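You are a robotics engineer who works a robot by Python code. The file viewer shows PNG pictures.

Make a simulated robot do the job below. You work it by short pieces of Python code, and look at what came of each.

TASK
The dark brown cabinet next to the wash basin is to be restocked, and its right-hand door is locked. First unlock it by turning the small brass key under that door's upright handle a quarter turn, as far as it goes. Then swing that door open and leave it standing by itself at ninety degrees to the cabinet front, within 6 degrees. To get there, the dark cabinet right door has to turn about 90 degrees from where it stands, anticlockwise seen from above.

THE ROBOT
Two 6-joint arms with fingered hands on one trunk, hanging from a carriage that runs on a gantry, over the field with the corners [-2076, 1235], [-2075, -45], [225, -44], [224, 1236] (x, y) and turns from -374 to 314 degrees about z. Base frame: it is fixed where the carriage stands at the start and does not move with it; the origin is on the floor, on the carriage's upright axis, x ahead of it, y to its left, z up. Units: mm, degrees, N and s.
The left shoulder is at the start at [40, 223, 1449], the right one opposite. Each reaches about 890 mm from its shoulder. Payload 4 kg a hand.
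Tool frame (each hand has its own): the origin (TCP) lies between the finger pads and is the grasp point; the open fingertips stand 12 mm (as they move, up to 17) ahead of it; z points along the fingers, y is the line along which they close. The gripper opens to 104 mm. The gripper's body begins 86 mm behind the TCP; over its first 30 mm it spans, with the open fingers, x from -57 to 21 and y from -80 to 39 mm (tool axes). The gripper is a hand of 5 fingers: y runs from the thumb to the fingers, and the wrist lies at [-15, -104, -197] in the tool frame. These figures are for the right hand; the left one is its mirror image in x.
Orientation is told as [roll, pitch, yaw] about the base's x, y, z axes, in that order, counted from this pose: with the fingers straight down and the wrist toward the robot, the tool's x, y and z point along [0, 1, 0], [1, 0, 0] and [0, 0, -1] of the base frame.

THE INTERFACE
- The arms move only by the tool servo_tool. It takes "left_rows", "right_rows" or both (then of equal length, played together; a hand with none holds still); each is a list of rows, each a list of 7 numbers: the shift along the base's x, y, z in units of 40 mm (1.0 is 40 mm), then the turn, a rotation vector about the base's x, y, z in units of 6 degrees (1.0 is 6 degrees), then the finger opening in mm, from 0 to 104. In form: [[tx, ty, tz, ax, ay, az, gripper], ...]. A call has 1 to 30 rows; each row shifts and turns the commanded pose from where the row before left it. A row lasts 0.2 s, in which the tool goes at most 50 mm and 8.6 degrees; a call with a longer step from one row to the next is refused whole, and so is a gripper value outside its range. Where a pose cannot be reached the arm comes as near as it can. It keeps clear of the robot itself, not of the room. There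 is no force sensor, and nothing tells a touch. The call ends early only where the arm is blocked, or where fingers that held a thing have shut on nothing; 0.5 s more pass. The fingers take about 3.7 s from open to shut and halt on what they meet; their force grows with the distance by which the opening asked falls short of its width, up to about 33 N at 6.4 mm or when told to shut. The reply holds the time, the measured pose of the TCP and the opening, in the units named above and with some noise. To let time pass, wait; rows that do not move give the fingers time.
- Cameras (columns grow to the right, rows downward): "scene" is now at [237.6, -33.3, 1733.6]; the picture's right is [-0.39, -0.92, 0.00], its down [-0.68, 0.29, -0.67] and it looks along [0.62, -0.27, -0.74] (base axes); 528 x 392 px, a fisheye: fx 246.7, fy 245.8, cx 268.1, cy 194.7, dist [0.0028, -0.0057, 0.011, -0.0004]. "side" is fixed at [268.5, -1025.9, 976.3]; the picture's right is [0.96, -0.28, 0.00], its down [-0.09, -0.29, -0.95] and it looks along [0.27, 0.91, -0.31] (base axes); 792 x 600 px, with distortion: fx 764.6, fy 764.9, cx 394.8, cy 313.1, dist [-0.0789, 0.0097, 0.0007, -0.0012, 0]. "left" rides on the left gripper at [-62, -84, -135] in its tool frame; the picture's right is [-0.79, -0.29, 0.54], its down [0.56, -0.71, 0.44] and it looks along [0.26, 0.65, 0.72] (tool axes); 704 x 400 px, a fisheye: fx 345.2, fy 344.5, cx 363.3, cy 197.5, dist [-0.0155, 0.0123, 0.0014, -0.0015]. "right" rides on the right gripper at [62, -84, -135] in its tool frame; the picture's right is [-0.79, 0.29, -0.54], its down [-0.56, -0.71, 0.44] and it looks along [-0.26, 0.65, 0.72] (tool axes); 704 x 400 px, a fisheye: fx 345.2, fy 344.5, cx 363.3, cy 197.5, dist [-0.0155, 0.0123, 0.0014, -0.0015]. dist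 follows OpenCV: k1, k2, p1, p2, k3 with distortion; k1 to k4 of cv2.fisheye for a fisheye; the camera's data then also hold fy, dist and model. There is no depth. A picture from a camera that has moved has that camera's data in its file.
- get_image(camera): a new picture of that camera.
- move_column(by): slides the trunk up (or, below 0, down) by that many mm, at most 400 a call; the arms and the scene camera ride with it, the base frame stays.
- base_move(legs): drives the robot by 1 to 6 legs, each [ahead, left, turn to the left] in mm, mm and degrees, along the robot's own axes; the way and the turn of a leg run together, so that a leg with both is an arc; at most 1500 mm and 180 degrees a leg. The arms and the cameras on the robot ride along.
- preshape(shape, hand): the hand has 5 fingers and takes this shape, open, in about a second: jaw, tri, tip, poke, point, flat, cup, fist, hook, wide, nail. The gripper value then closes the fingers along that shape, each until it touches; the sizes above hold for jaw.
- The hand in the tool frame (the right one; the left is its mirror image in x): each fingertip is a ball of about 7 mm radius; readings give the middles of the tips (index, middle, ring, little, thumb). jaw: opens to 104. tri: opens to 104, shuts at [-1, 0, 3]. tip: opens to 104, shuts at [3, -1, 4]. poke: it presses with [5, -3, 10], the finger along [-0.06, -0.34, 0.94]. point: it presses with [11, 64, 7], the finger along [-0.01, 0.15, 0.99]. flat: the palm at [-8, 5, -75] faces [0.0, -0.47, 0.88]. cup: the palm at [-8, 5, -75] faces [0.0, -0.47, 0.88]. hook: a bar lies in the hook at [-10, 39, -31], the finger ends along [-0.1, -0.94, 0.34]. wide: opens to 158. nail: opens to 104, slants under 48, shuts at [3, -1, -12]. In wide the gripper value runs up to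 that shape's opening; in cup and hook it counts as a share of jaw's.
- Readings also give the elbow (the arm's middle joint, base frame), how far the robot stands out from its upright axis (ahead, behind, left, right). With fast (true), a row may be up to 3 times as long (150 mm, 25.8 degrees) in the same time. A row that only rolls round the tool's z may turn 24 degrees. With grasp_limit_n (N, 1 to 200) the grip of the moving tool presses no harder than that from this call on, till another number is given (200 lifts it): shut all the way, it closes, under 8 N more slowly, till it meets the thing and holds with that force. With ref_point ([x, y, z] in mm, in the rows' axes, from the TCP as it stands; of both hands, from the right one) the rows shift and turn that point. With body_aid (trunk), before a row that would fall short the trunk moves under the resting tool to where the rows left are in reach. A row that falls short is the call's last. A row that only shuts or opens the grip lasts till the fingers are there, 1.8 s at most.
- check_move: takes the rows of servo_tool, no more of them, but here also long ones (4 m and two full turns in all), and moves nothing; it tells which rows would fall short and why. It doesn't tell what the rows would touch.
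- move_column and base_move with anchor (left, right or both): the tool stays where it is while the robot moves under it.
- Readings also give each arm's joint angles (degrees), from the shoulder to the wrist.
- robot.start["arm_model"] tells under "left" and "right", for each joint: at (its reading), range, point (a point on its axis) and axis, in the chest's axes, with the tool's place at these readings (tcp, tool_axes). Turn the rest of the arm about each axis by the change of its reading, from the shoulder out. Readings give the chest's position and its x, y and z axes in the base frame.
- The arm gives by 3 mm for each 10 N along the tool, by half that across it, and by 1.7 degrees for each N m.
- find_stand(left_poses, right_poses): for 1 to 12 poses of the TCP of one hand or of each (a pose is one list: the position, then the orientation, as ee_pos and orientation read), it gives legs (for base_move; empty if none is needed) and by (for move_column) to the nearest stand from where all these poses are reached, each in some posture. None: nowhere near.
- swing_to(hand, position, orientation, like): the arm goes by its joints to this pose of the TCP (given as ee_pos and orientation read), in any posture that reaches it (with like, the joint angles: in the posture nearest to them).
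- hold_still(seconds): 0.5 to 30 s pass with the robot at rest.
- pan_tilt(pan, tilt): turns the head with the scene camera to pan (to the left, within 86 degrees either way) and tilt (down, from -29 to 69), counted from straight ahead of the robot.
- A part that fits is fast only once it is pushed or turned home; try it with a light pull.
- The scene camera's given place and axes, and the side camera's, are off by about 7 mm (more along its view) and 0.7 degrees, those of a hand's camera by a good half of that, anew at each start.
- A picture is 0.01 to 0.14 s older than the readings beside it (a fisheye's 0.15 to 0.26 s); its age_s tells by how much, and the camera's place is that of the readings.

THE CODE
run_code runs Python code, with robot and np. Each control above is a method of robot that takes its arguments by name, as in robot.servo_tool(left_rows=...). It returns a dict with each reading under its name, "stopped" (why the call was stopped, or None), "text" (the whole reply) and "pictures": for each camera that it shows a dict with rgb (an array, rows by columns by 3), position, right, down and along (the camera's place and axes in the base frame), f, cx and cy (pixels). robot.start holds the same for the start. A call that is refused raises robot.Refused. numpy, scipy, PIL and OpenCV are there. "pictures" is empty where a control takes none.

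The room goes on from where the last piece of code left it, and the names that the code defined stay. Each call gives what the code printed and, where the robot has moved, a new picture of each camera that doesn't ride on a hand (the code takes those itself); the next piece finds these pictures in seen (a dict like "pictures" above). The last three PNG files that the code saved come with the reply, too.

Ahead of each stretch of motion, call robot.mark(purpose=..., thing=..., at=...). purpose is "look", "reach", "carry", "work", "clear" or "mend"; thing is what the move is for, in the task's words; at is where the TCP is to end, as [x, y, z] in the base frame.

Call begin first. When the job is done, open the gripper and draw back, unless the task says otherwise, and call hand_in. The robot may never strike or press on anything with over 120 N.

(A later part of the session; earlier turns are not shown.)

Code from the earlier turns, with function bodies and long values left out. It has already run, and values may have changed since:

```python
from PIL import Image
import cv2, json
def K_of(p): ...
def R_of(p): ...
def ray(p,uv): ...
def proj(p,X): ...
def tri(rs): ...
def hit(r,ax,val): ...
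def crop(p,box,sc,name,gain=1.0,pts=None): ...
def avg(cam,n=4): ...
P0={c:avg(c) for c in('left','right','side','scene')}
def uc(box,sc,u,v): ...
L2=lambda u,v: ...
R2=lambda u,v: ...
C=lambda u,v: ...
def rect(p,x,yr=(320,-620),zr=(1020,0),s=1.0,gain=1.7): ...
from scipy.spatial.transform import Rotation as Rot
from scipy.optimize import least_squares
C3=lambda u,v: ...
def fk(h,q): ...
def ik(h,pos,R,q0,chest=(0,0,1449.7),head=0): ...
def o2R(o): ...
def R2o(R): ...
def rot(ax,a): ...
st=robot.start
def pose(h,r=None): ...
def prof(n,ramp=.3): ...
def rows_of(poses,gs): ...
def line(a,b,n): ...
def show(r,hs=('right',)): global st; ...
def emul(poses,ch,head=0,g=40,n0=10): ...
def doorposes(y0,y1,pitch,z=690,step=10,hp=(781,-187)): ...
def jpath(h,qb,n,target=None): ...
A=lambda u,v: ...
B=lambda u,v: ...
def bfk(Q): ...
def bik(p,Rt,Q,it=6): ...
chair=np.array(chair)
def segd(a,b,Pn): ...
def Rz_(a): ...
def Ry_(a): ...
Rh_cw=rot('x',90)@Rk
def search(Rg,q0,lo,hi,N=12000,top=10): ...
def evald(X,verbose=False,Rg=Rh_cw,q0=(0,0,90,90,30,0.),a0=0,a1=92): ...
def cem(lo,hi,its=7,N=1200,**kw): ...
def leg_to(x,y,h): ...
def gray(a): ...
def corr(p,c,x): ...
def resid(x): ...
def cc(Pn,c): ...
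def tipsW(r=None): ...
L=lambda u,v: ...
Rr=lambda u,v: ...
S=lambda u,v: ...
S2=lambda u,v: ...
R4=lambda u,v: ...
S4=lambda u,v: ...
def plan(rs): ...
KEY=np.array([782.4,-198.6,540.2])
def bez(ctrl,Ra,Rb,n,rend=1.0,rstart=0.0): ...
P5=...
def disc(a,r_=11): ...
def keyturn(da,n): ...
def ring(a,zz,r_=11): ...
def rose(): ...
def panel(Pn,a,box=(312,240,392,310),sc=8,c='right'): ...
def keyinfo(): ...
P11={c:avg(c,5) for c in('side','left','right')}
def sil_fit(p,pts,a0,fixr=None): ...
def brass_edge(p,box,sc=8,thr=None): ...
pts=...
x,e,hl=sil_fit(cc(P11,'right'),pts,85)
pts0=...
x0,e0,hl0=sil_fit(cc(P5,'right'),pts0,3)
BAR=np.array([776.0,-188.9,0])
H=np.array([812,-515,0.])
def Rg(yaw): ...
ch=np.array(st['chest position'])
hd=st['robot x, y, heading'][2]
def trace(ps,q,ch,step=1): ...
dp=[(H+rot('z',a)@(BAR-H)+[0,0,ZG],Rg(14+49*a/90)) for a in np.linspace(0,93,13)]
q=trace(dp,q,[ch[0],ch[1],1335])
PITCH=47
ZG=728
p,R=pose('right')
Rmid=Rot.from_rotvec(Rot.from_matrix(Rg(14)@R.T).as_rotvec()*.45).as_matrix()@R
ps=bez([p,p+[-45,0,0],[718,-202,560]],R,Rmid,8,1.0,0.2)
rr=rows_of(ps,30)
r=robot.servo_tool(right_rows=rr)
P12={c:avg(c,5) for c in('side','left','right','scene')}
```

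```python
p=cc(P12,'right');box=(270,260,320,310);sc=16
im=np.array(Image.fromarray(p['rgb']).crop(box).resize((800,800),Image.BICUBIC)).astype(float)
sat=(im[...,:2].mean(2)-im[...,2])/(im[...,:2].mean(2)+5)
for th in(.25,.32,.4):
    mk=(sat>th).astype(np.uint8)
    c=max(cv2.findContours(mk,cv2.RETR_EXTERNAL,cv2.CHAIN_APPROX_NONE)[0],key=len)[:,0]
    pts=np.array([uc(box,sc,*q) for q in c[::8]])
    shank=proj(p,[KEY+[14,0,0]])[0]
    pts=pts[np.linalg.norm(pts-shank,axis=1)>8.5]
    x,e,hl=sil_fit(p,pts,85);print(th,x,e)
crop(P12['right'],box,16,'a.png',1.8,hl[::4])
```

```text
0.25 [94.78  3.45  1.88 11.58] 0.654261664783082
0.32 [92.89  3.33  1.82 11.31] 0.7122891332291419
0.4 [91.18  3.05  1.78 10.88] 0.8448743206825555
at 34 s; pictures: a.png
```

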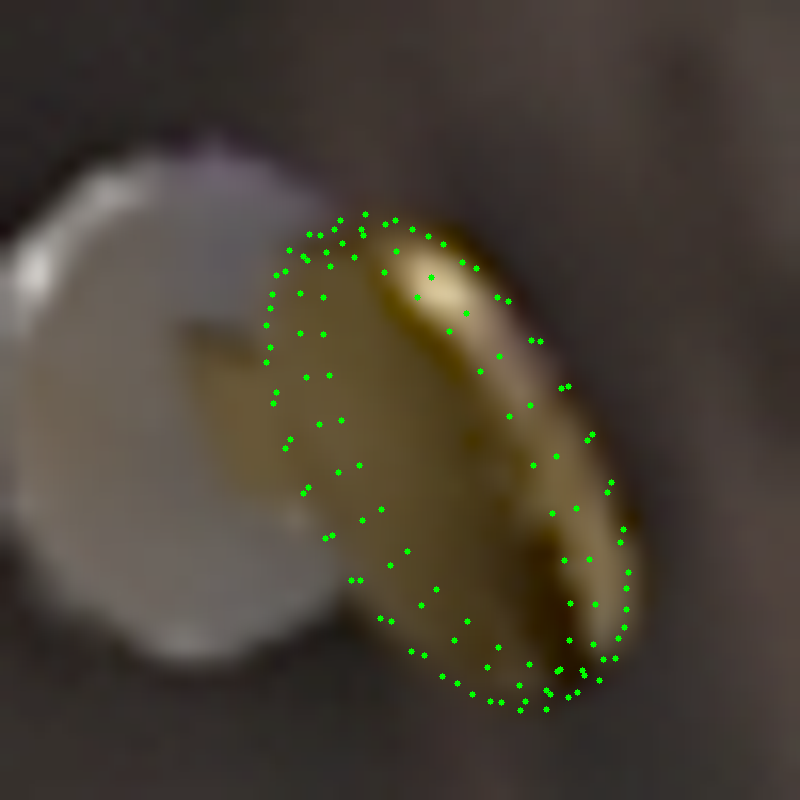

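```python
robot.mark(purpose='reach',thing='upright handle of the dark cabinet right door',at=[775,-190,ZG])
r=robot.move_column(by=195);show(r)
if r['stopped'] is None:
    r=robot.move_column(by=1332-r['chest position'][2],anchor='right');show(r,('left','right'))
P13={c:avg(c,4) for c in('side','left','right')}
bar=[BAR+[0,0,z] for z in range(610,760,15)]
crop(P13['right'],(100,100,500,400),3.5,'r.png',1.8,proj(cc(P13,'right'),bar))
crop(P13['side'],(480,210,660,380),6,'s.png',1.8,proj(cc(P13,'side'),np.r_[bar,tipsW()]))
```

```text
stopped None t 37.4 chest [207.0, -29.2, 1185.0] [209.5, -29.3, 30.0]
right [719.3, -202.0, 754.1] [63.6, -30.9, -76.1] w 31.8 q [-27.4, 1.7, 0.0, 116.0, 90.5, 61.1, -38.0] elb [245.4, -280.4, 863.6]
stopped None t 40.0 chest [206.4, -29.2, 1330.0] [209.5, -29.3, 30.0]
left [491.4, 256.7, 916.0] [0.2, -57.0, -10.0] w 103.7 q [-24.2, 1.6, 0.0, 96.4, -63.1, 44.8, 59.6] elb [27.4, 132.3, 1003.7]
right [719.8, -202.2, 754.0] [63.8, -30.9, -75.9] w 31.8 q [-14.0, -1.0, 0.0, 75.6, 73.6, 64.6, -7.9] elb [305.6, -226.3, 992.3]
at 40 s; pictures: scene, side, r.png, s.png
```

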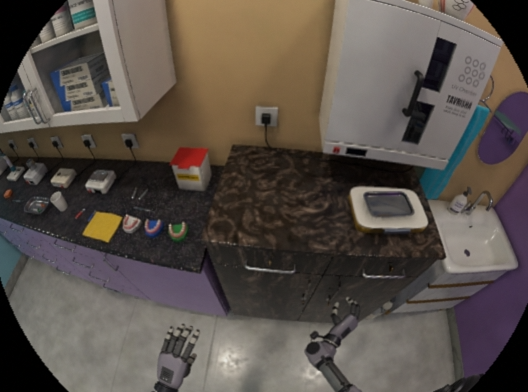

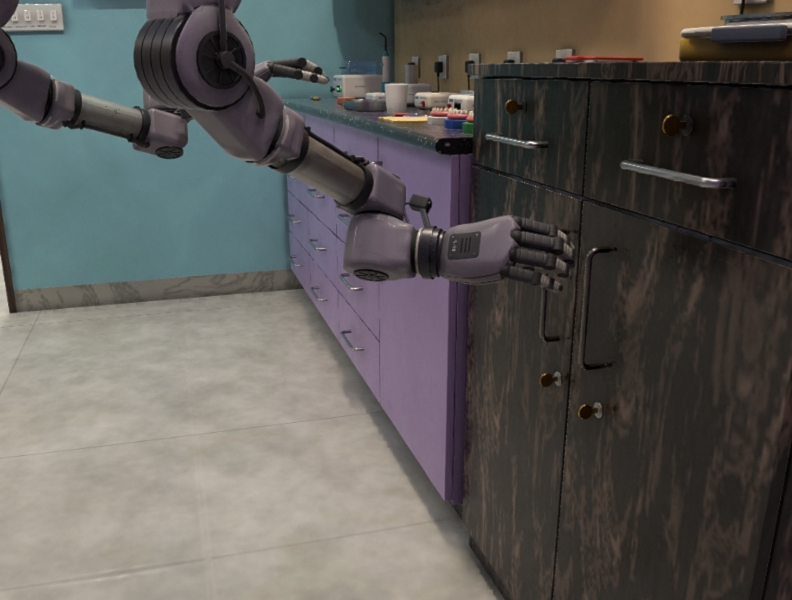

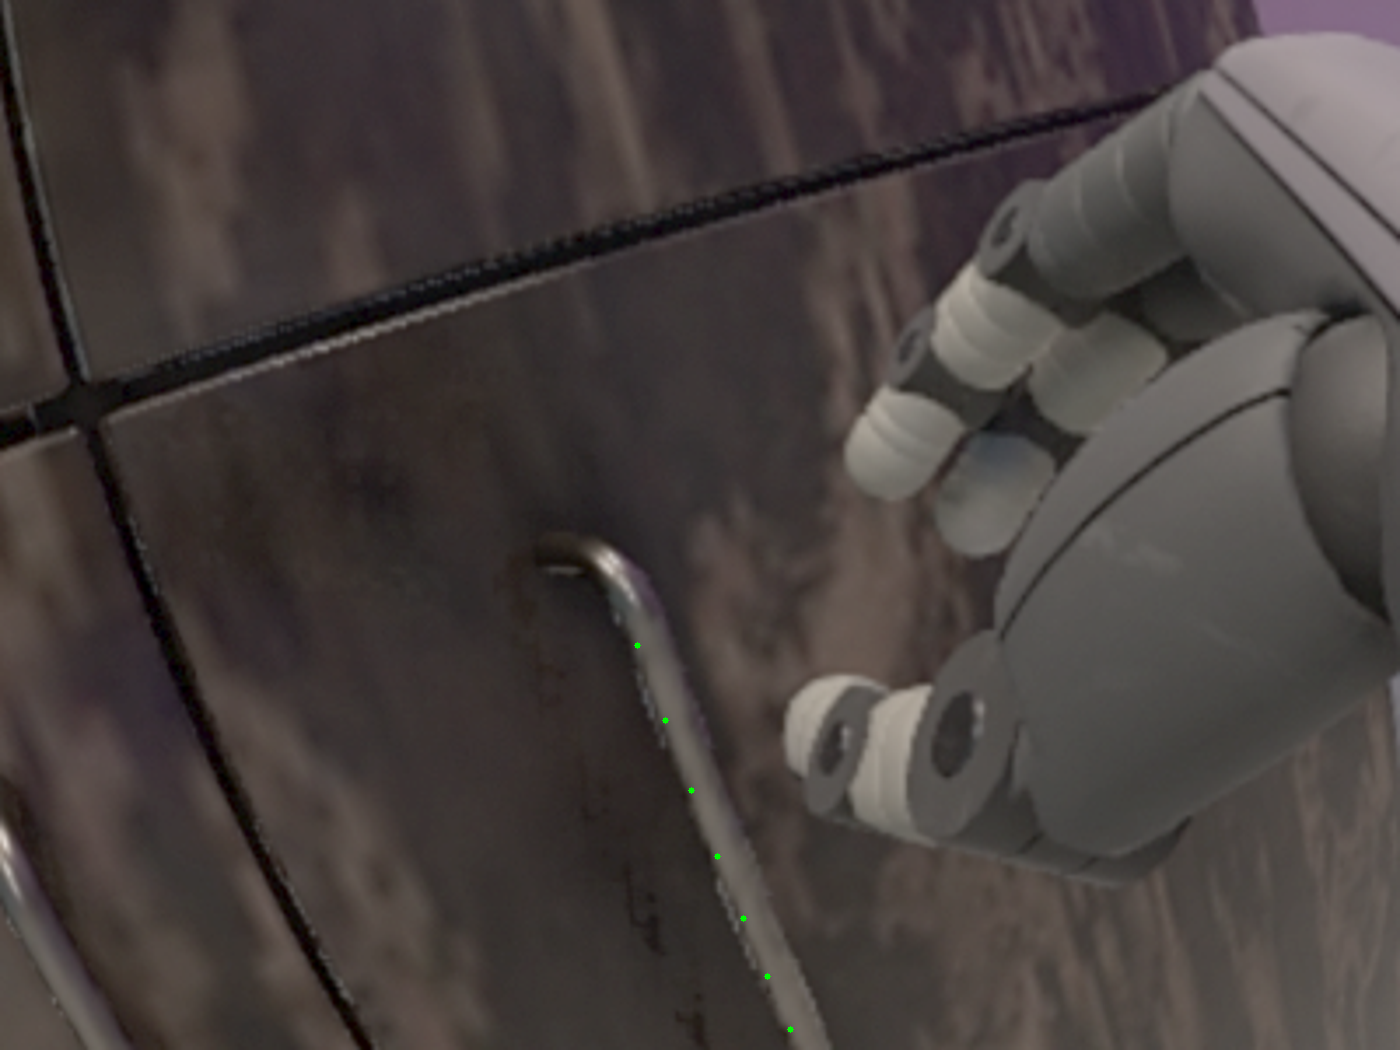

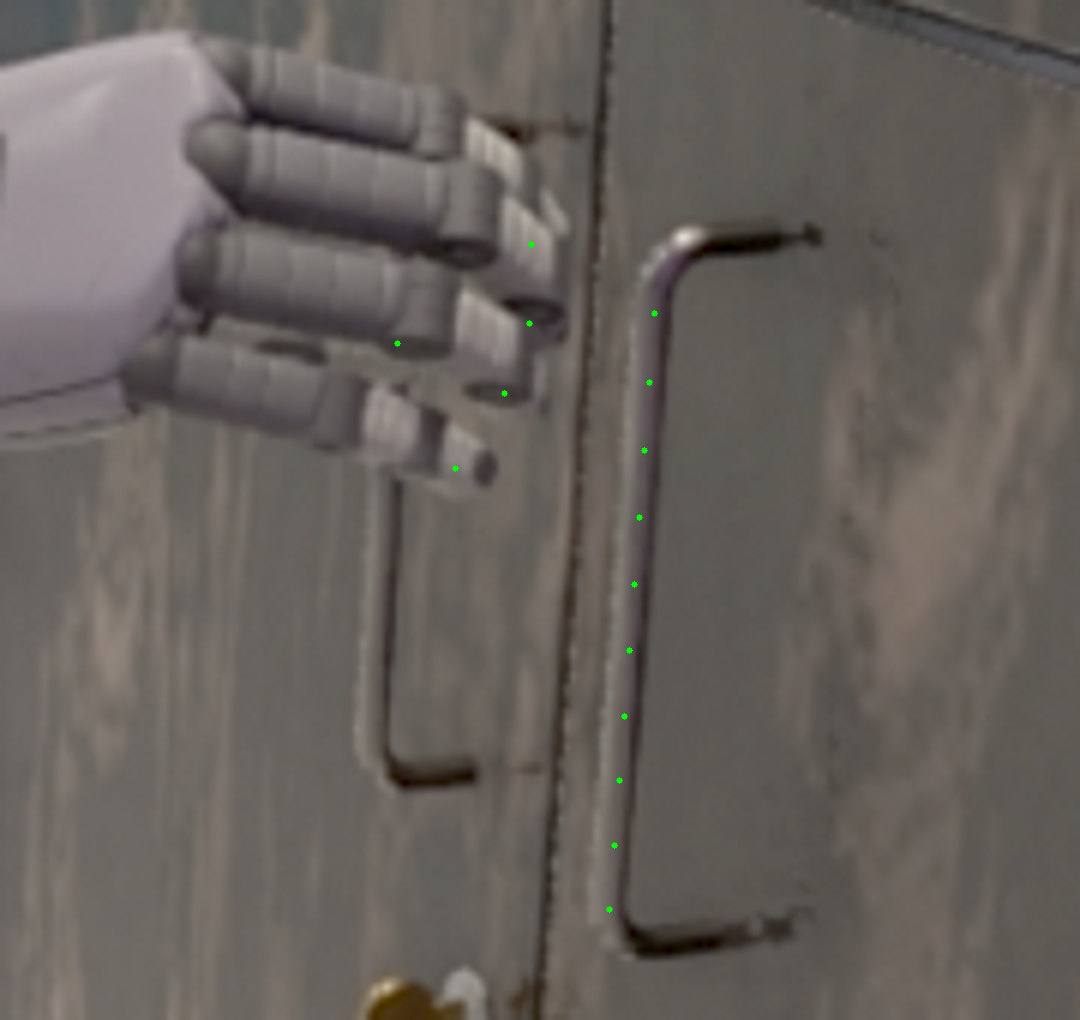

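```python
BAR=np.array([775.1,-190.6,0])
G2=BAR+[0,0,ZG-3]+rot('z',14)@np.array([2.0,0,0])
p,R=pose('right')
ps=bez([p,[738,-200,745],G2],R,Rg(14),10,.8)
rr=rows_of(ps,30);print(np.linalg.norm(np.array(rr)[:,3:6],axis=1).max()*6)
t=robot.check_move(right_rows=rr)['text'];print(t)
if t.startswith('every'):
    robot.mark(purpose='reach',thing='upright handle of the dark cabinet right door',at=[float(x) for x in G2])
    r=robot.servo_tool(right_rows=rr);show(r)
    print(tipsW()-BAR)
    P14={c:avg(c,4) for c in('side','right')}
    bar=[BAR+[0,0,z] for z in range(610,760,15)]
    crop(P14['right'],(220,160,460,380),5,'r.png',1.8,proj(cc(P14,'right'),np.r_[bar,tipsW()]))
    crop(P14['side'],(480,210,660,380),6,'s.png',1.8,proj(cc(P14,'side'),np.r_[bar,tipsW()]))
```

```text
6.628876305205704
every row is in reach
right fingertips at the last pose, as now bent (base frame): [[789.0, -210.0, 728.0], [776.0, -213.0, 716.0], [761.0, -217.0, 707.0], [739.0, -223.0, 702.0], [772.0, -167.0, 724.0]]
stopped None t 42.3 chest [206.3, -29.3, 1329.8] [209.5, -29.3, 30.0]
right [775.7, -191.1, 726.2] [42.9, 0.0, -76.3] w 31.8 q [-9.7, 14.4, 0.0, 88.7, 139.4, 62.6, -39.3] elb [373.1, -289.6, 996.7]
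[[ 13.28 -19.64 728.25]
 [  1.3  -22.87 715.9 ]
 [-14.23 -26.45 707.78]
 [-36.   -33.3  702.32]
 [ -2.2   21.98 723.84]]
at 42 s; pictures: scene, side, r.png, s.png
```

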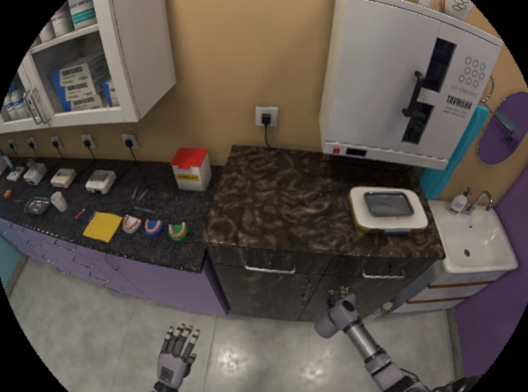

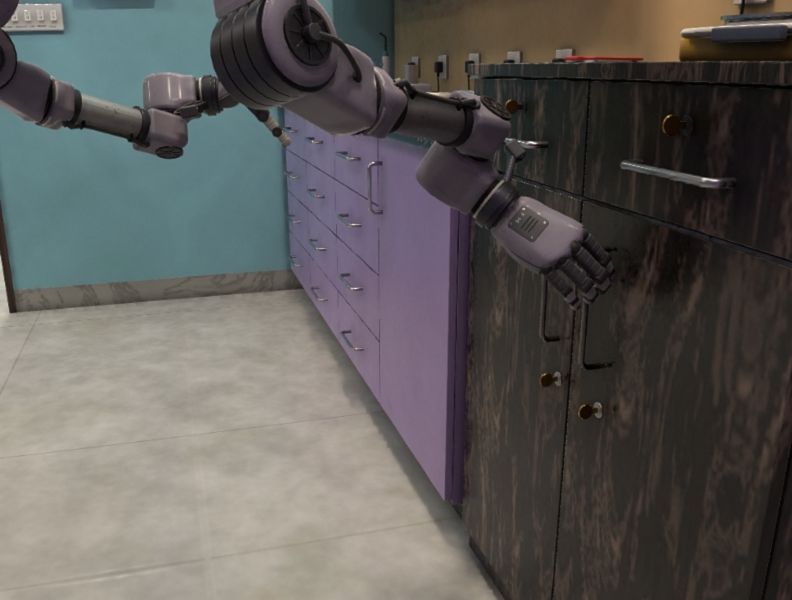

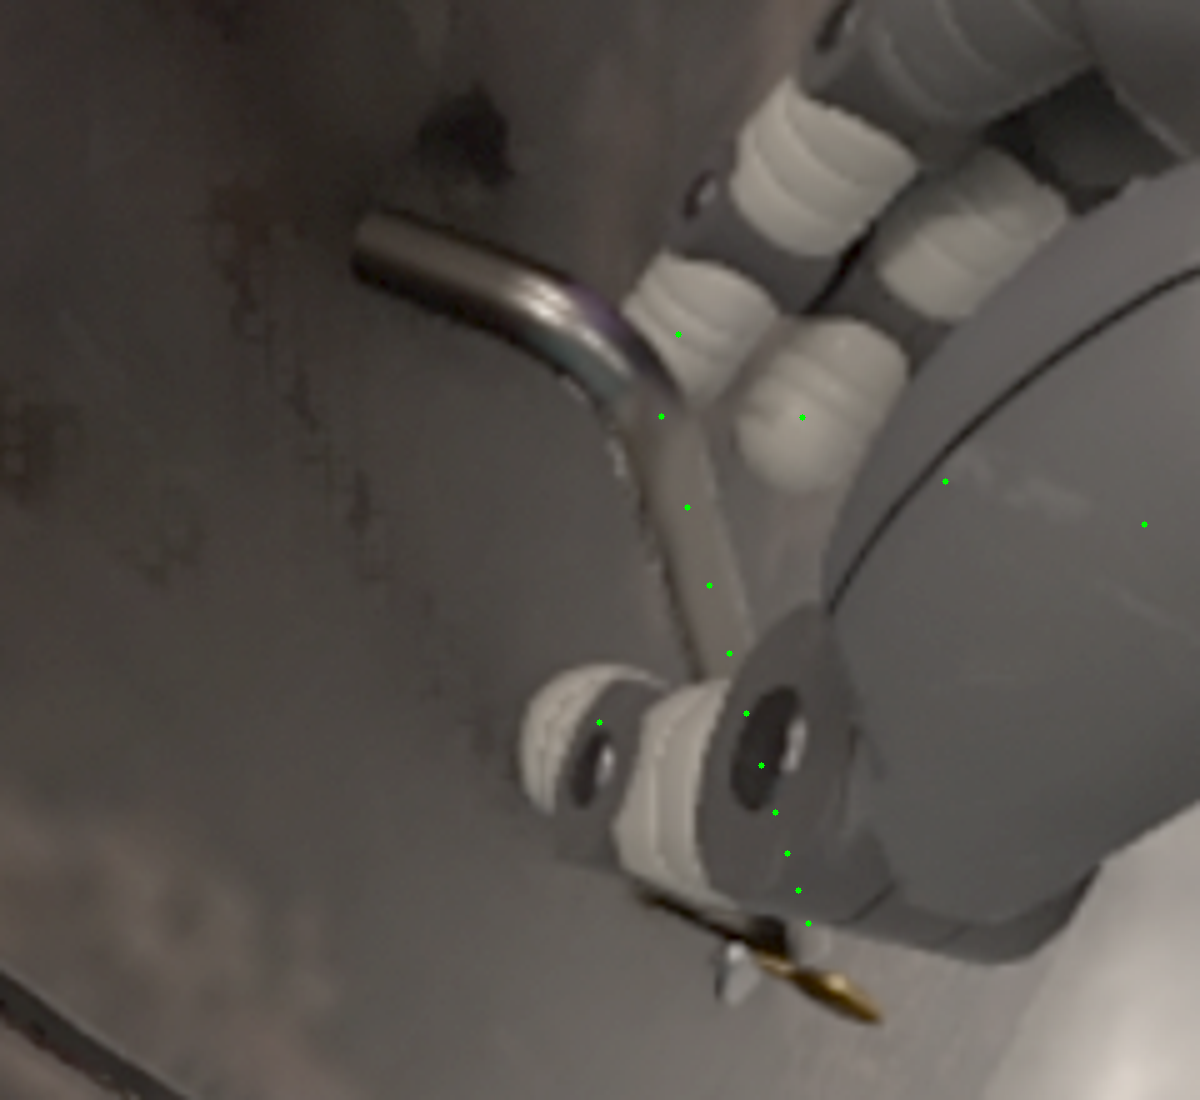

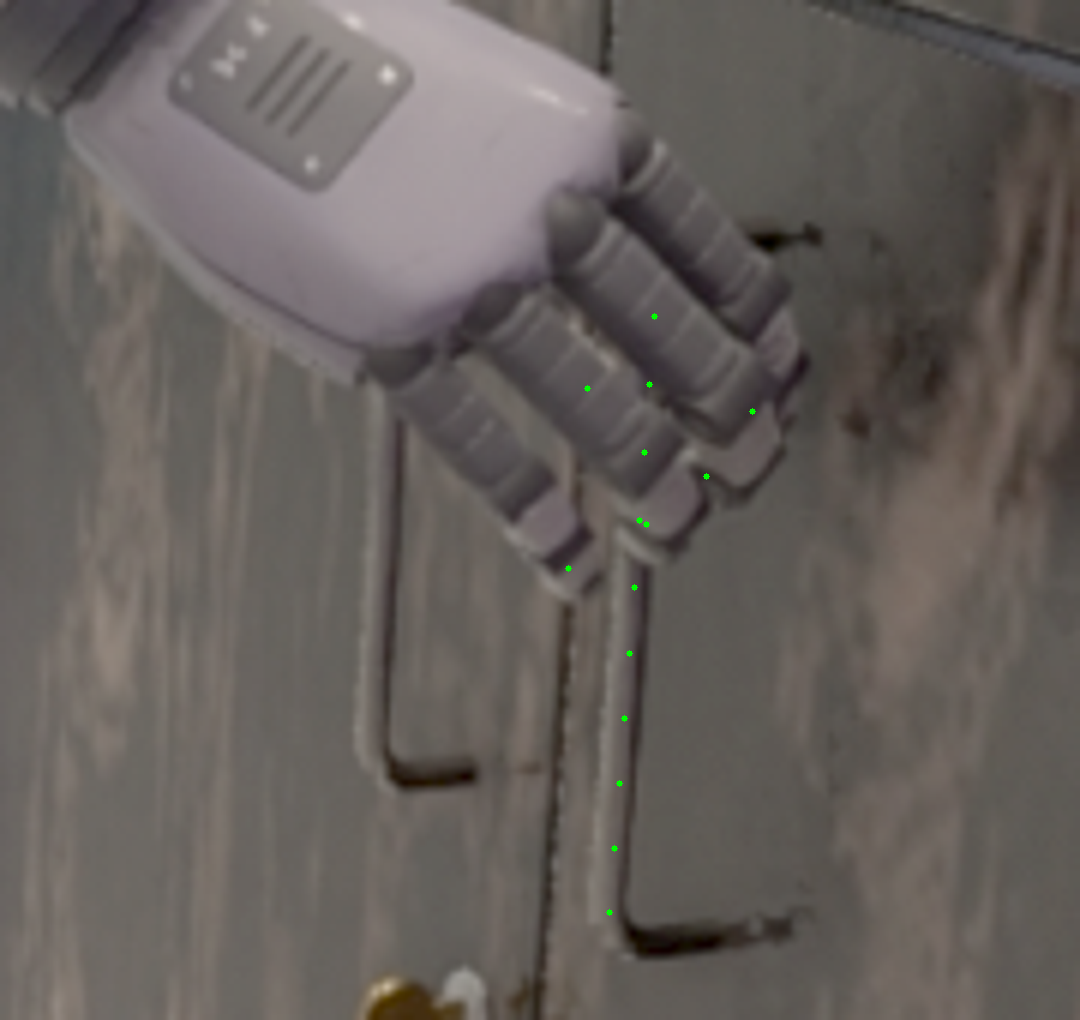

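```python
robot.mark(purpose='work',thing='dark cabinet right door: grip its handle',at=[float(x) for x in G2])
r=robot.servo_tool(right_rows=[[2/40,1/40,0,0,0,0,0]]+[[0,0,0,0,0,0,0]]*5,grasp_limit_n=28);show(r)
print(np.array(r['right_fingertips']));print((tipsW()-BAR)@rot('z',14))
P15={c:avg(c,4) for c in('side','right')}
crop(P15['right'],(220,160,460,380),5,'r.png',1.8,proj(cc(P15,'right'),np.r_[bar,tipsW()]))
def swing(Hh,bar0,da,dyaw,n,ramp=.3):
    p,R=pose('right');b=np.array([bar0[0],bar0[1],p[2]]);Hh=np.array([Hh[0],Hh[1],0.])
    return [(Hh+rot('z',da*s_)@(b-Hh)+rot('z',dyaw*s_)@(p-b),rot('z',dyaw*s_)@R) for s_ in prof(n,ramp)]
for Hh in((804,-515),(820,-515)):
    print(robot.check_move(right_rows=rows_of(swing(Hh,BAR,92,47,30),0))['text'])
```

```text
stopped None t 44.0 chest [206.4, -29.4, 1329.8] [209.5, -29.3, 30.0]
right [777.4, -191.1, 724.8] [42.9, 0.0, -76.3] w 4.4 q [-9.4, 14.4, 0.0, 88.4, 139.4, 62.6, -39.4] elb [373.3, -291.1, 999.2]
[[  6.1   4.    3.3]
 [ -9.8   8.4   4.5]
 [-26.8   3.    1.7]
 [-43.9   4.2 -11.4]
 [ -0.3 -11.4   1.9]]
[[  8.8   -5.08 726.54]
 [ -2.05  -9.42 714.83]
 [-16.38  -3.94 705.31]
 [-37.83  -5.03 703.27]
 [  3.24  10.35 723.2 ]]
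every row is in reach
right fingertips at the last pose, as now bent (base frame): [[490.0, -548.0, 728.0], [488.0, -560.0, 716.0], [477.0, -570.0, 707.0], [467.0, -589.0, 705.0], [475.0, -546.0, 724.0]]
every row is in reach
right fingertips at the last pose, as now bent (base frame): [[506.0, -564.0, 728.0], [504.0, -576.0, 716.0], [493.0, -585.0, 707.0], [483.0, -605.0, 705.0], [491.0, -562.0, 724.0]]
at 44 s; pictures: scene, side, r.png
```

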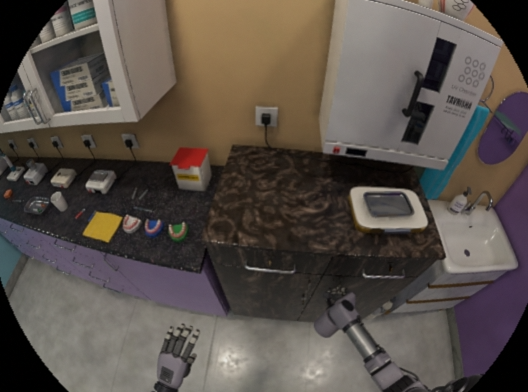

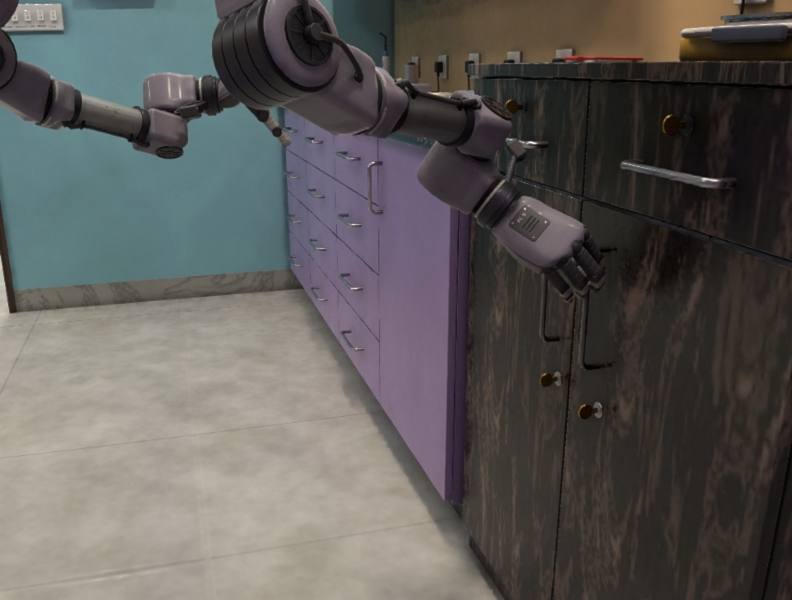

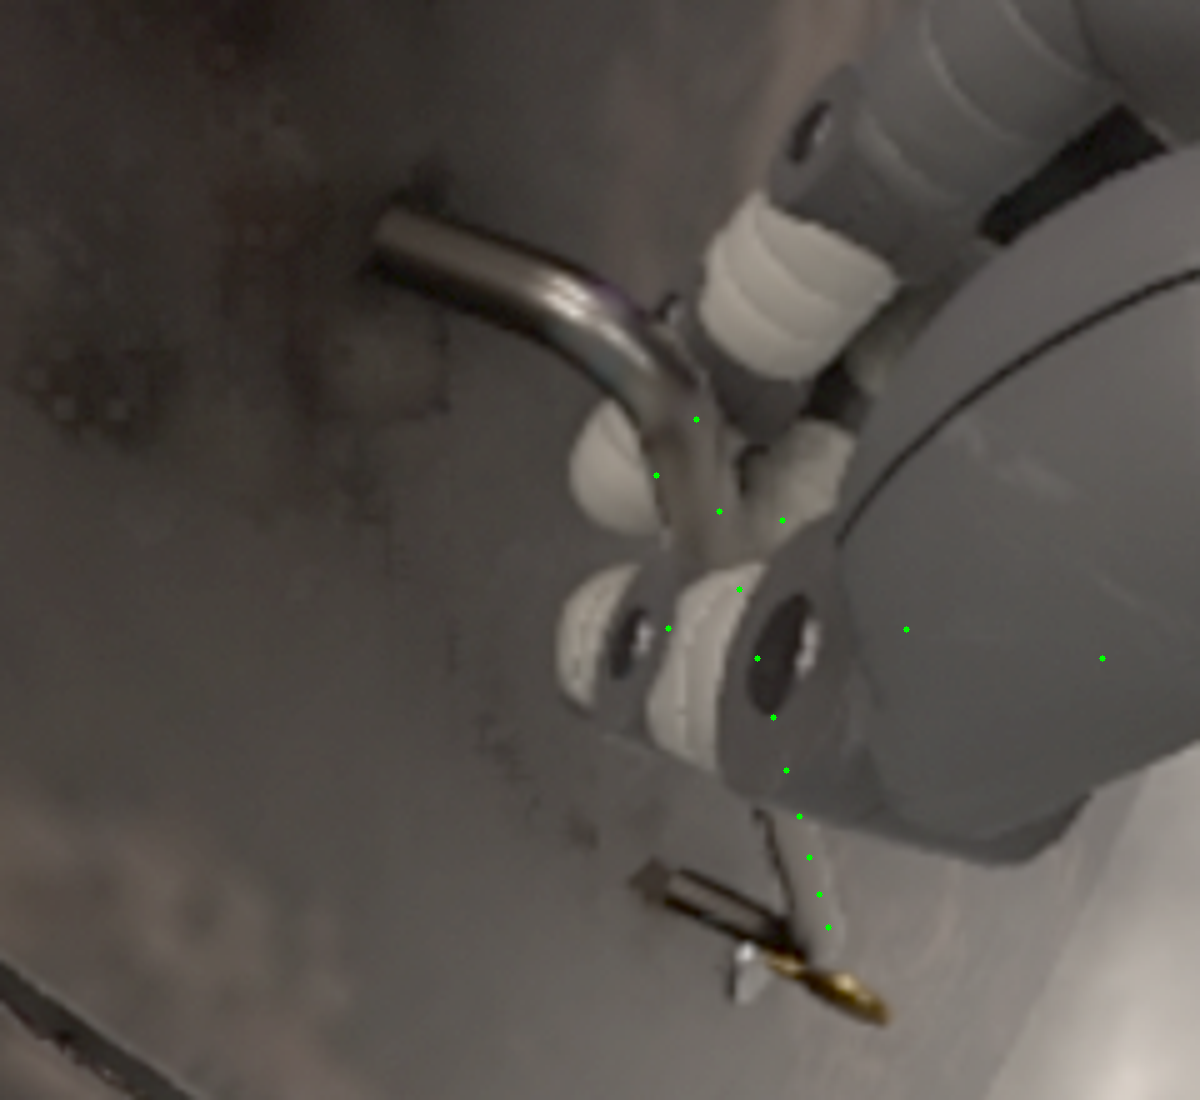

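```python
robot.mark(purpose='work',thing='dark cabinet right door: swing open to ninety degrees',at=[488,-550,725])
Pc=P15;st15=st
r=robot.servo_tool(right_rows=rows_of(swing((811,-515),BAR,30,16,14,.4),0));show(r)
print(np.array(r['right_fingertips']))
P16={c:avg(c,4) for c in('side','right','scene')}
crop(P16['right'],(220,160,460,380),4,'r.png',1.8)
```

```text
stopped None t 47.3 chest [206.0, -28.8, 1329.8] [209.5, -29.3, 30.0]
right [619.6, -249.7, 726.1] [42.6, -0.4, -60.2] w 0.1 q [-39.5, 19.2, 0.0, 106.6, 133.7, 48.2, -32.3] elb [252.3, -395.1, 1062.3]
[[  4.5  -0.1   2.4]
 [-10.    5.    3.4]
 [-26.1   0.3   0.4]
 [-43.5   0.6 -11.7]
 [  0.1  -8.5   2.1]]
at 47 s; pictures: scene, side, r.png
```

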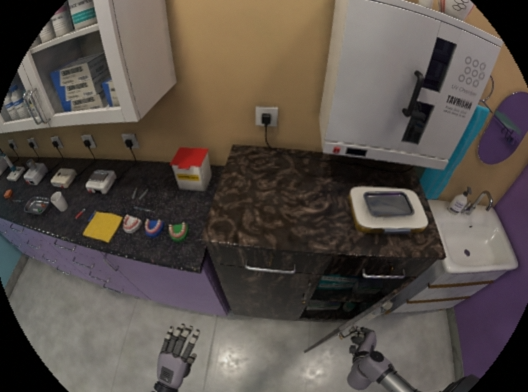

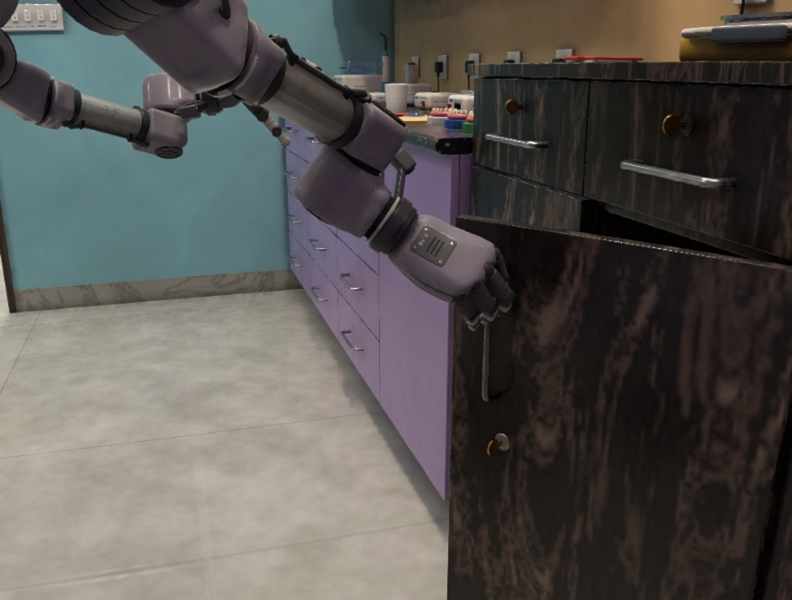

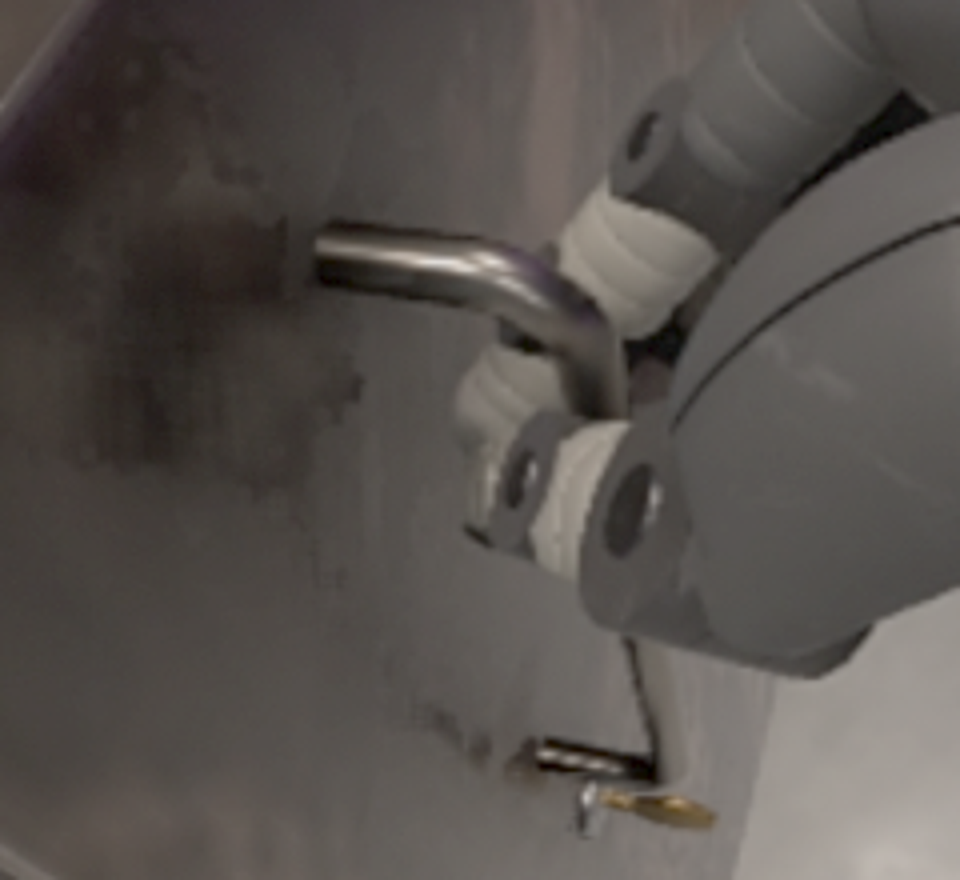

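```python
from scipy.optimize import minimize
ys=np.arange(-120,-514,-1.);zs=np.arange(805,300,-1.);Yg,Zg=np.meshgrid(ys,zs)
D0=np.stack([803.6+(Yg.ravel()+195)*np.radians(.06),Yg.ravel(),Zg.ravel()],1)
def fproj(p,X):
    if p['model']=='fisheye':return proj(p,X)
    c=(X-p['position'])@R_of(p);x=c[:,0]/c[:,2];y=c[:,1]/c[:,2];r2=x*x+y*y;k=p['dist'];g=1+k[0]*r2+k[1]*r2*r2
    return np.c_[p['cx']+p['f']*(x*g+2*k[2]*x*y+k[3]*(r2+2*x*x)),p['cy']+p['fy']*(y*g+k[2]*(r2+2*y*y)+2*k[3]*x*y)]
def mv(X,x):
    Hh=np.array([x[1],x[2],0]);return Hh+(X-Hh)@rot('z',x[0]).T
def doorimg(p,x):
    uv=fproj(p,mv(D0,x)).astype(np.float32).reshape(Yg.shape+(2,))
    a=cv2.remap(p['rgb'],uv[...,0],uv[...,1],cv2.INTER_CUBIC)
    ok=(uv[...,0]>1)&(uv[...,0]<p['rgb'].shape[1]-2)&(uv[...,1]>1)&(uv[...,1]<p['rgb'].shape[0]-2)
    return (np.clip((a/255.)**(1/1.8),0,1)*255).astype(np.uint8),ok
Dref,okref=doorimg(cc(P0,'side'),[0,811,-515]);gref=gray(Dref)
def fitdoor(p,x0,prior=1e3):
    x=np.array(x0,float)
    for it in range(4):
        a,ok=doorimg(p,x);g=gray(a);Xs=[];U=[];w=22;sr=18 if it<2 else 6
        for v in range(w+sr,len(zs)-w-sr-1,18):
            for u in range(w+sr,len(ys)-w-sr-1,18):
                if (u<135 and v<330) or not(ok[v-w-8:v+w+8,u-w:u+w+6].all() and okref[v-w-8:v+w+8,u-w:u+w+6].all()):continue
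                M=cv2.matchTemplate(g[v-w-sr:v+w+sr+1,u-w-sr:u+w+sr+1],gref[v-w:v+w+1,u-w:u+w+1],cv2.TM_CCOEFF_NORMED)
                j,i=np.unravel_index(M.argmax(),M.shape)
                if M.max()<.8 or min(i,j)<1 or max(i,j)>2*sr-1: continue
                du=i-sr+.5*(M[j,i-1]-M[j,i+1])/(M[j,i-1]-2*M[j,i]+M[j,i+1]);dv=j-sr+.5*(M[j-1,i]-M[j+1,i])/(M[j-1,i]-2*M[j,i]+M[j+1,i])
                X=D0[v*len(ys)+u];Xs.append(X);U.append(fproj(p,mv((X+[0,-du,-dv])[None],x))[0])
        Xs=np.array(Xs);U=np.array(U)
        s_=least_squares(lambda x:np.r_[(fproj(p,mv(Xs,x))-U).ravel()/.3,(x[1:]-np.array(x0[1:]))/prior],x,loss='soft_l1');x=s_.x
    print('door',x,'n',len(Xs),'res',np.median(np.abs(s_.fun))*.3);return x
xd=fitdoor(cc(P16,'side'),[30,811,-515])
bnow=mv(np.array([[776,-188.9,725]]),xd)[0];print('bar',bnow,'bar rel TCP (hand-yaw axes)',(bnow-pose('right')[0])@rot('z',30))
Image.fromarray(np.hstack([Dref,doorimg(cc(P16,'side'),xd)[0]])).save('a.png')
```

```text
door [  31.37  803.26 -510.72] n 300 res 0.04061205237704257
bar [ 612.46 -250.13  725.  ] bar rel TCP (hand-yaw axes) [-6.4  3.2 -1.1]
at 47 s; pictures: a.png
```

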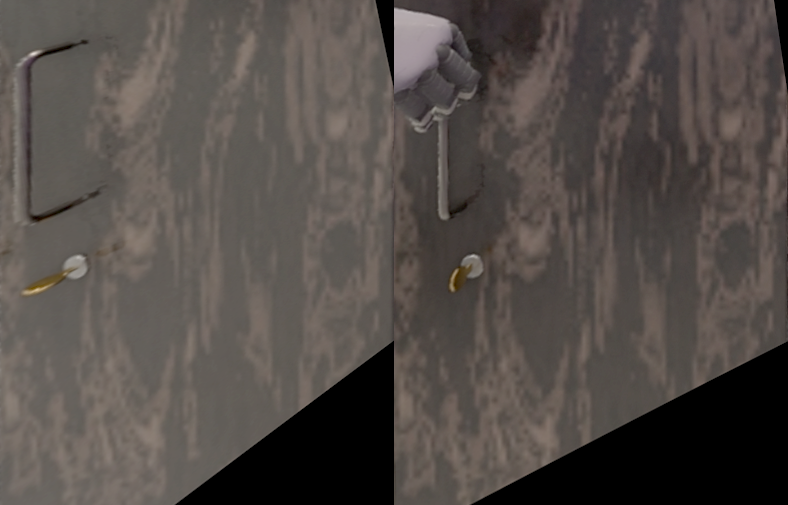

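```python
off=np.array([-.9,-1.7])
ps=swing(xd[1:]+off,bnow[:2]+off,89.6-xd[0],31,26,.35)
ch=np.array(st['chest position'])
q=trace(ps,st['right_joint angles'],ch,3)
rr=rows_of(ps,0)
t=robot.check_move(right_rows=rr)['text'];print(t,ps[-1][0])
if t.startswith('every'):
    robot.mark(purpose='work',thing='dark cabinet right door: swing open to ninety degrees',at=[float(v) for v in ps[-1][0]])
    r=robot.servo_tool(right_rows=rr);show(r)
    print(np.array(r['right_fingertips']))
    P17={c:avg(c,4) for c in('side','right','scene')}
    crop(P17['right'],(0,0,704,400),2,'r.png',1.8)
    xd2=fitdoor(cc(P17,'side'),[89.6,xd[1],xd[2]])
```

```text
0 [-39.  20.   0. 107. 134.  48. -33.] 0.0 elb [ 252. -394. 1061.] wr [ 442. -230.  860.] cam [ 538. -199.  867.] [90.]
3 [-41.  20.   0. 107. 134.  47. -31.] 0.0 elb [ 248. -400. 1067.] wr [ 434. -239.  860.] cam [ 529. -206.  867.] [88.]
6 [-45.  22.   0. 108. 131.  44. -27.] 0.0 elb [ 239. -417. 1085.] wr [ 411. -265.  860.] cam [ 505. -228.  867.] [84.]
9 [-52.  25.   0. 107. 123.  39. -18.] 0.0 elb [ 229. -442. 1115.] wr [ 378. -314.  860.] cam [ 469. -269.  867.] [90.]
12 [-58.  28.   0. 104. 110.  34.  -2.] 0.0 elb [ 224. -464. 1146.] wr [ 347. -379.  860.] cam [ 433. -326.  867.] [101.]
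15 [-62.  30.   0.  97.  89.  31.  19.] 0.0 elb [ 222. -475. 1164.] wr [ 327. -449.  860.] cam [ 408. -388.  867.] [80.]
18 [-62.  30.   0.  84.  61.  33.  46.] 0.0 elb [ 223. -476. 1165.] wr [ 319. -520.  860.] cam [ 393. -452.  867.] [67.]
21 [-59.  31.   0.  70.  42.  39.  65.] 0.0 elb [ 233. -473. 1153.] wr [ 320. -573.  860.] cam [ 389. -499.  867.] [68.]
24 [-56.  31.   0.  60.  33.  44.  74.] 0.0 elb [ 243. -470. 1141.] wr [ 323. -601.  860.] cam [ 389. -525.  867.] [72.]
26 [-56.  31.   0.  58.  31.  45.  75.] 0.0 elb [ 246. -469. 1138.] wr [ 324. -606.  860.] cam [ 390. -530.  867.] [73.]
every row is in reach
right fingertips at the last pose, as now bent (base frame): [[489.0, -528.0, 728.0], [489.0, -539.0, 716.0], [477.0, -549.0, 708.0], [468.0, -567.0, 705.0], [480.0, -527.0, 724.0]] [ 486.15 -531.46  726.1 ]
stopped None t 52.8 chest [206.6, -29.2, 1329.8] [209.5, -29.3, 30.0]
right [487.4, -532.3, 725.5] [42.7, -0.4, -29.3] w 0.1 q [-55.1, 30.8, 0.0, 57.3, 30.9, 45.4, 75.7] elb [245.2, -469.1, 1135.0]
[[  4.5  -0.1   2.4]
 [-10.1   2.7   4.8]
 [-26.7   3.4   1.2]
 [-43.5   0.6 -11.7]
 [ -2.3  -4.7   2.5]]
door [  90.55  803.29 -510.65] n 173 res 0.05093745996623512
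at 53 s; pictures: scene, side, r.png
```

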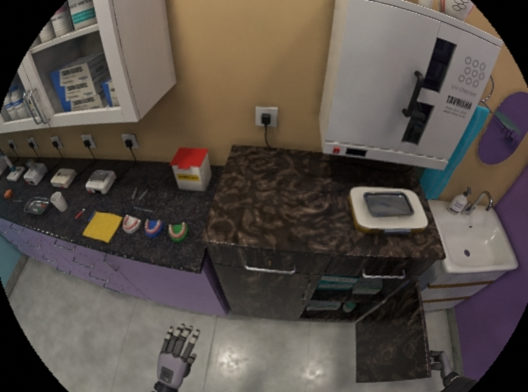

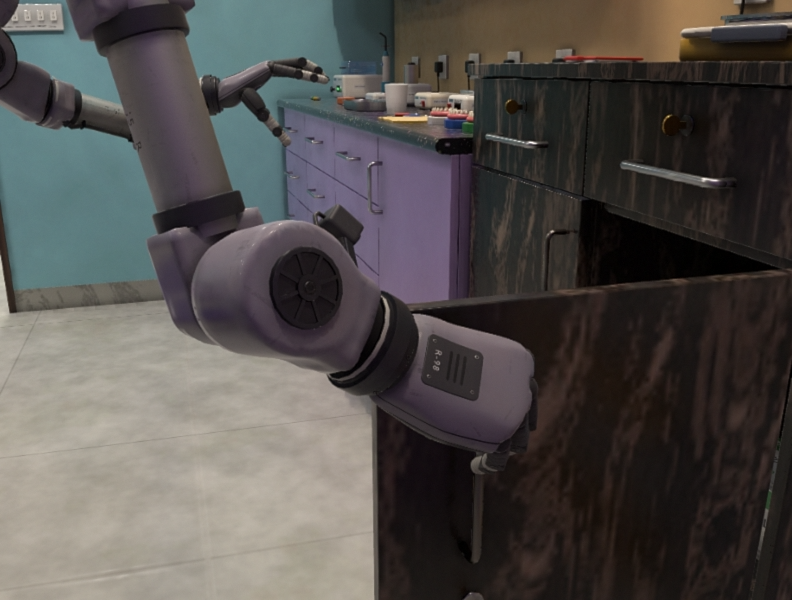

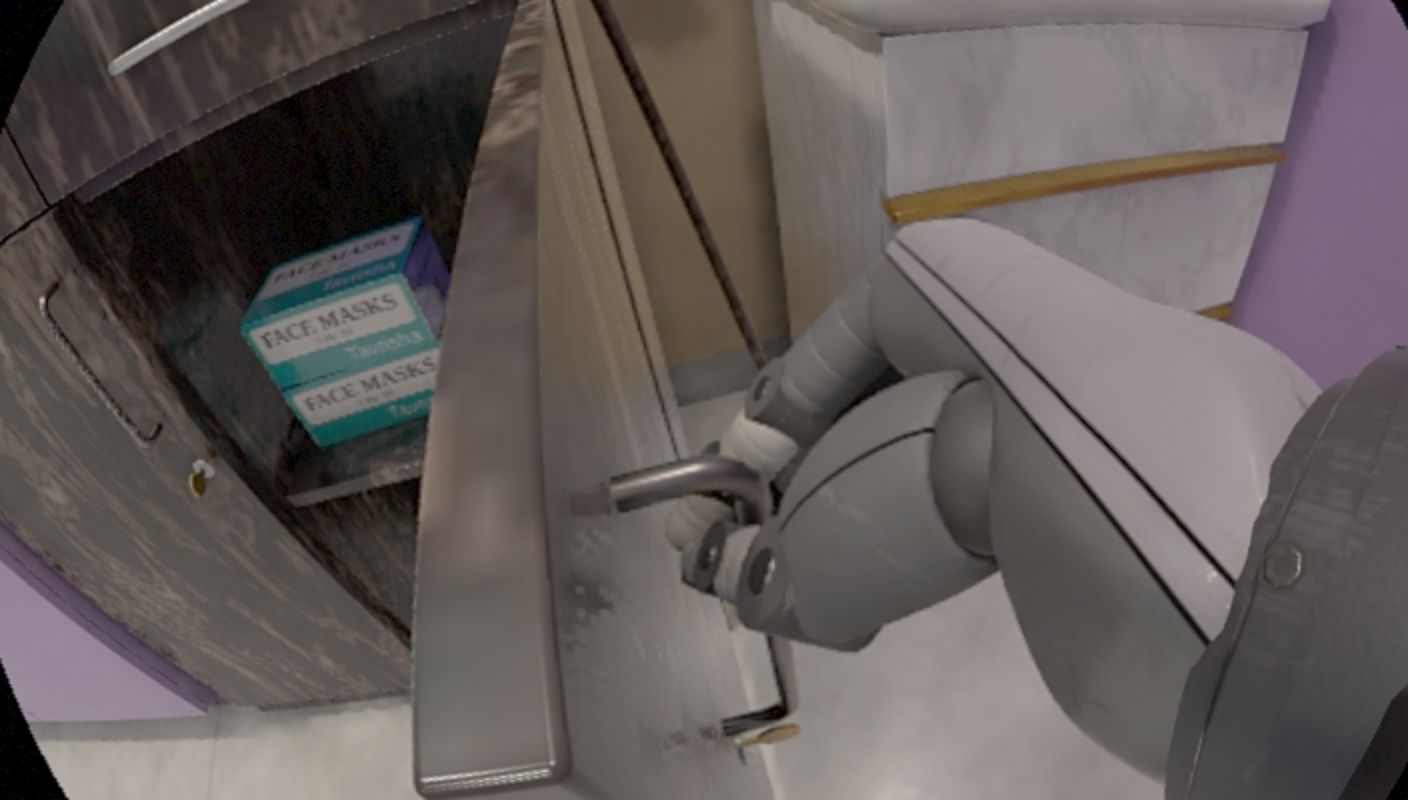

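```python
p,R=pose('right');b2=mv(np.array([[776,-188.9,725]]),xd2)[0]
print('bar rel',(b2-p)@rot('z',60.7))
nb=rot('z',60.7)@np.array([-1,0,0.])
for end in([470,-600,870],[500,-605,880]):
    ps=bez([p+3*nb,p+45*nb+[0,0,15],p+70*nb+[15,0,70],end],R,R,12)
    q=trace(ps,st['right_joint angles'],ch,2)
    print(robot.check_move(right_rows=rows_of([(p,R)]+ps,26))['text'])
print(np.array([(b2-a)@rot('z',60.7) for a,_ in ps[:7]]))
```

```text
bar rel [-10.35   0.59  -0.5 ]
0 [-55.  31.   0.  56.  30.  46.  77.] 0.0 elb [ 247. -468. 1136.] wr [ 323. -610.  860.] cam [ 389. -533.  866.] [73.]
2 [-55.  31.   0.  55.  30.  47.  78.] 0.0 elb [ 247. -469. 1137.] wr [ 319. -617.  863.] cam [ 386. -540.  870.] [73.]
4 [-58.  33.   0.  55.  31.  50.  79.] 0.0 elb [ 247. -477. 1150.] wr [ 311. -635.  879.] cam [ 377. -559.  886.] [82.]
6 [-64.  36.   0.  60.  37.  50.  78.] 0.0 elb [ 248. -496. 1182.] wr [ 307. -653.  909.] cam [ 373. -577.  916.] [86.]
8 [-66.  38.   0.  56.  36.  56.  82.] 19.5 elb [ 254. -503. 1192.] wr [ 306. -681.  931.] cam [ 372. -590.  956.] [78.]
10 [-66.  39.   0.  51.  33.  63.  88.] 42.9 elb [ 262. -507. 1194.] wr [ 306. -708.  950.] cam [ 373. -597.  996.] [75.]
12 [-66.  40.   0.  48.  33.  66.  90.] 51.3 elb [ 265. -508. 1195.] wr [ 306. -718.  958.] cam [ 373. -599. 1011.] [74.]
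right hand would fall short: row 8, 9, 10, 11, 12 (row 8: joint 1 at its end (1 is at the shoulder); short by 10.0 mm and 0.0 degrees; the last pose is in reach with the trunk moved by 100.0 mm; with body_aid the robot looks for a place from which the rows are in reach)
right fingertips at the last pose, as now bent (base frame): [[472.0, -595.0, 872.0], [470.0, -605.0, 861.0], [463.0, -617.0, 852.0], [451.0, -635.0, 850.0], [465.0, -597.0, 868.0]]
0 [-55.  31.   0.  56.  30.  46.  77.] 0.0 elb [ 247. -468. 1136.] wr [ 323. -610.  860.] cam [ 389. -533.  866.] [73.]
2 [-55.  31.   0.  55.  30.  47.  78.] 0.0 elb [ 247. -469. 1137.] wr [ 319. -617.  863.] cam [ 386. -540.  870.] [73.]
4 [-58.  33.   0.  55.  31.  49.  79.] 0.0 elb [ 247. -477. 1150.] wr [ 312. -636.  879.] cam [ 378. -559.  886.] [83.]
6 [-64.  37.   0.  60.  37.  50.  78.] 0.0 elb [ 250. -497. 1183.] wr [ 311. -654.  911.] cam [ 377. -578.  917.] [88.]
8 [-66.  39.   0.  57.  36.  56.  83.] 20.7 elb [ 262. -506. 1194.] wr [ 318. -684.  934.] cam [ 384. -592.  960.] [86.]
10 [-66.  42.   0.  51.  35.  62.  89.] 44.9 elb [ 277. -512. 1199.] wr [ 332. -715.  957.] cam [ 397. -601. 1004.] [94.]
12 [-66.  43.   0.  49.  34.  64.  92.] 53.5 elb [ 283. -515. 1201.] wr [ 339. -726.  967.] cam [ 403. -604. 1021.] [99.]
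right hand would fall short: row 8, 9, 10, 11, 12 (row 8: joint 1 at its end (1 is at the shoulder); short by 11.0 mm and 0.0 degrees; the last pose is in reach with the trunk moved by 100.0 mm; with body_aid the robot looks for a place from which the rows are in reach)
right fingertips at the last pose, as now bent (base frame): [[502.0, -600.0, 882.0], [500.0, -610.0, 871.0], [493.0, -622.0, 862.0], [481.0, -640.0, 860.0], [495.0, -602.0, 877.0]]
[[ -7.35   0.59  -0.5 ]
 [ -5.3    0.6   -1.27]
 [  0.63   0.76  -3.98]
 [  9.71   1.47  -9.76]
 [ 20.78   3.44 -20.46]
 [ 30.17   6.71 -34.56]
 [ 37.55  11.32 -51.69]]
at 53 s; pictures: scene, side
```

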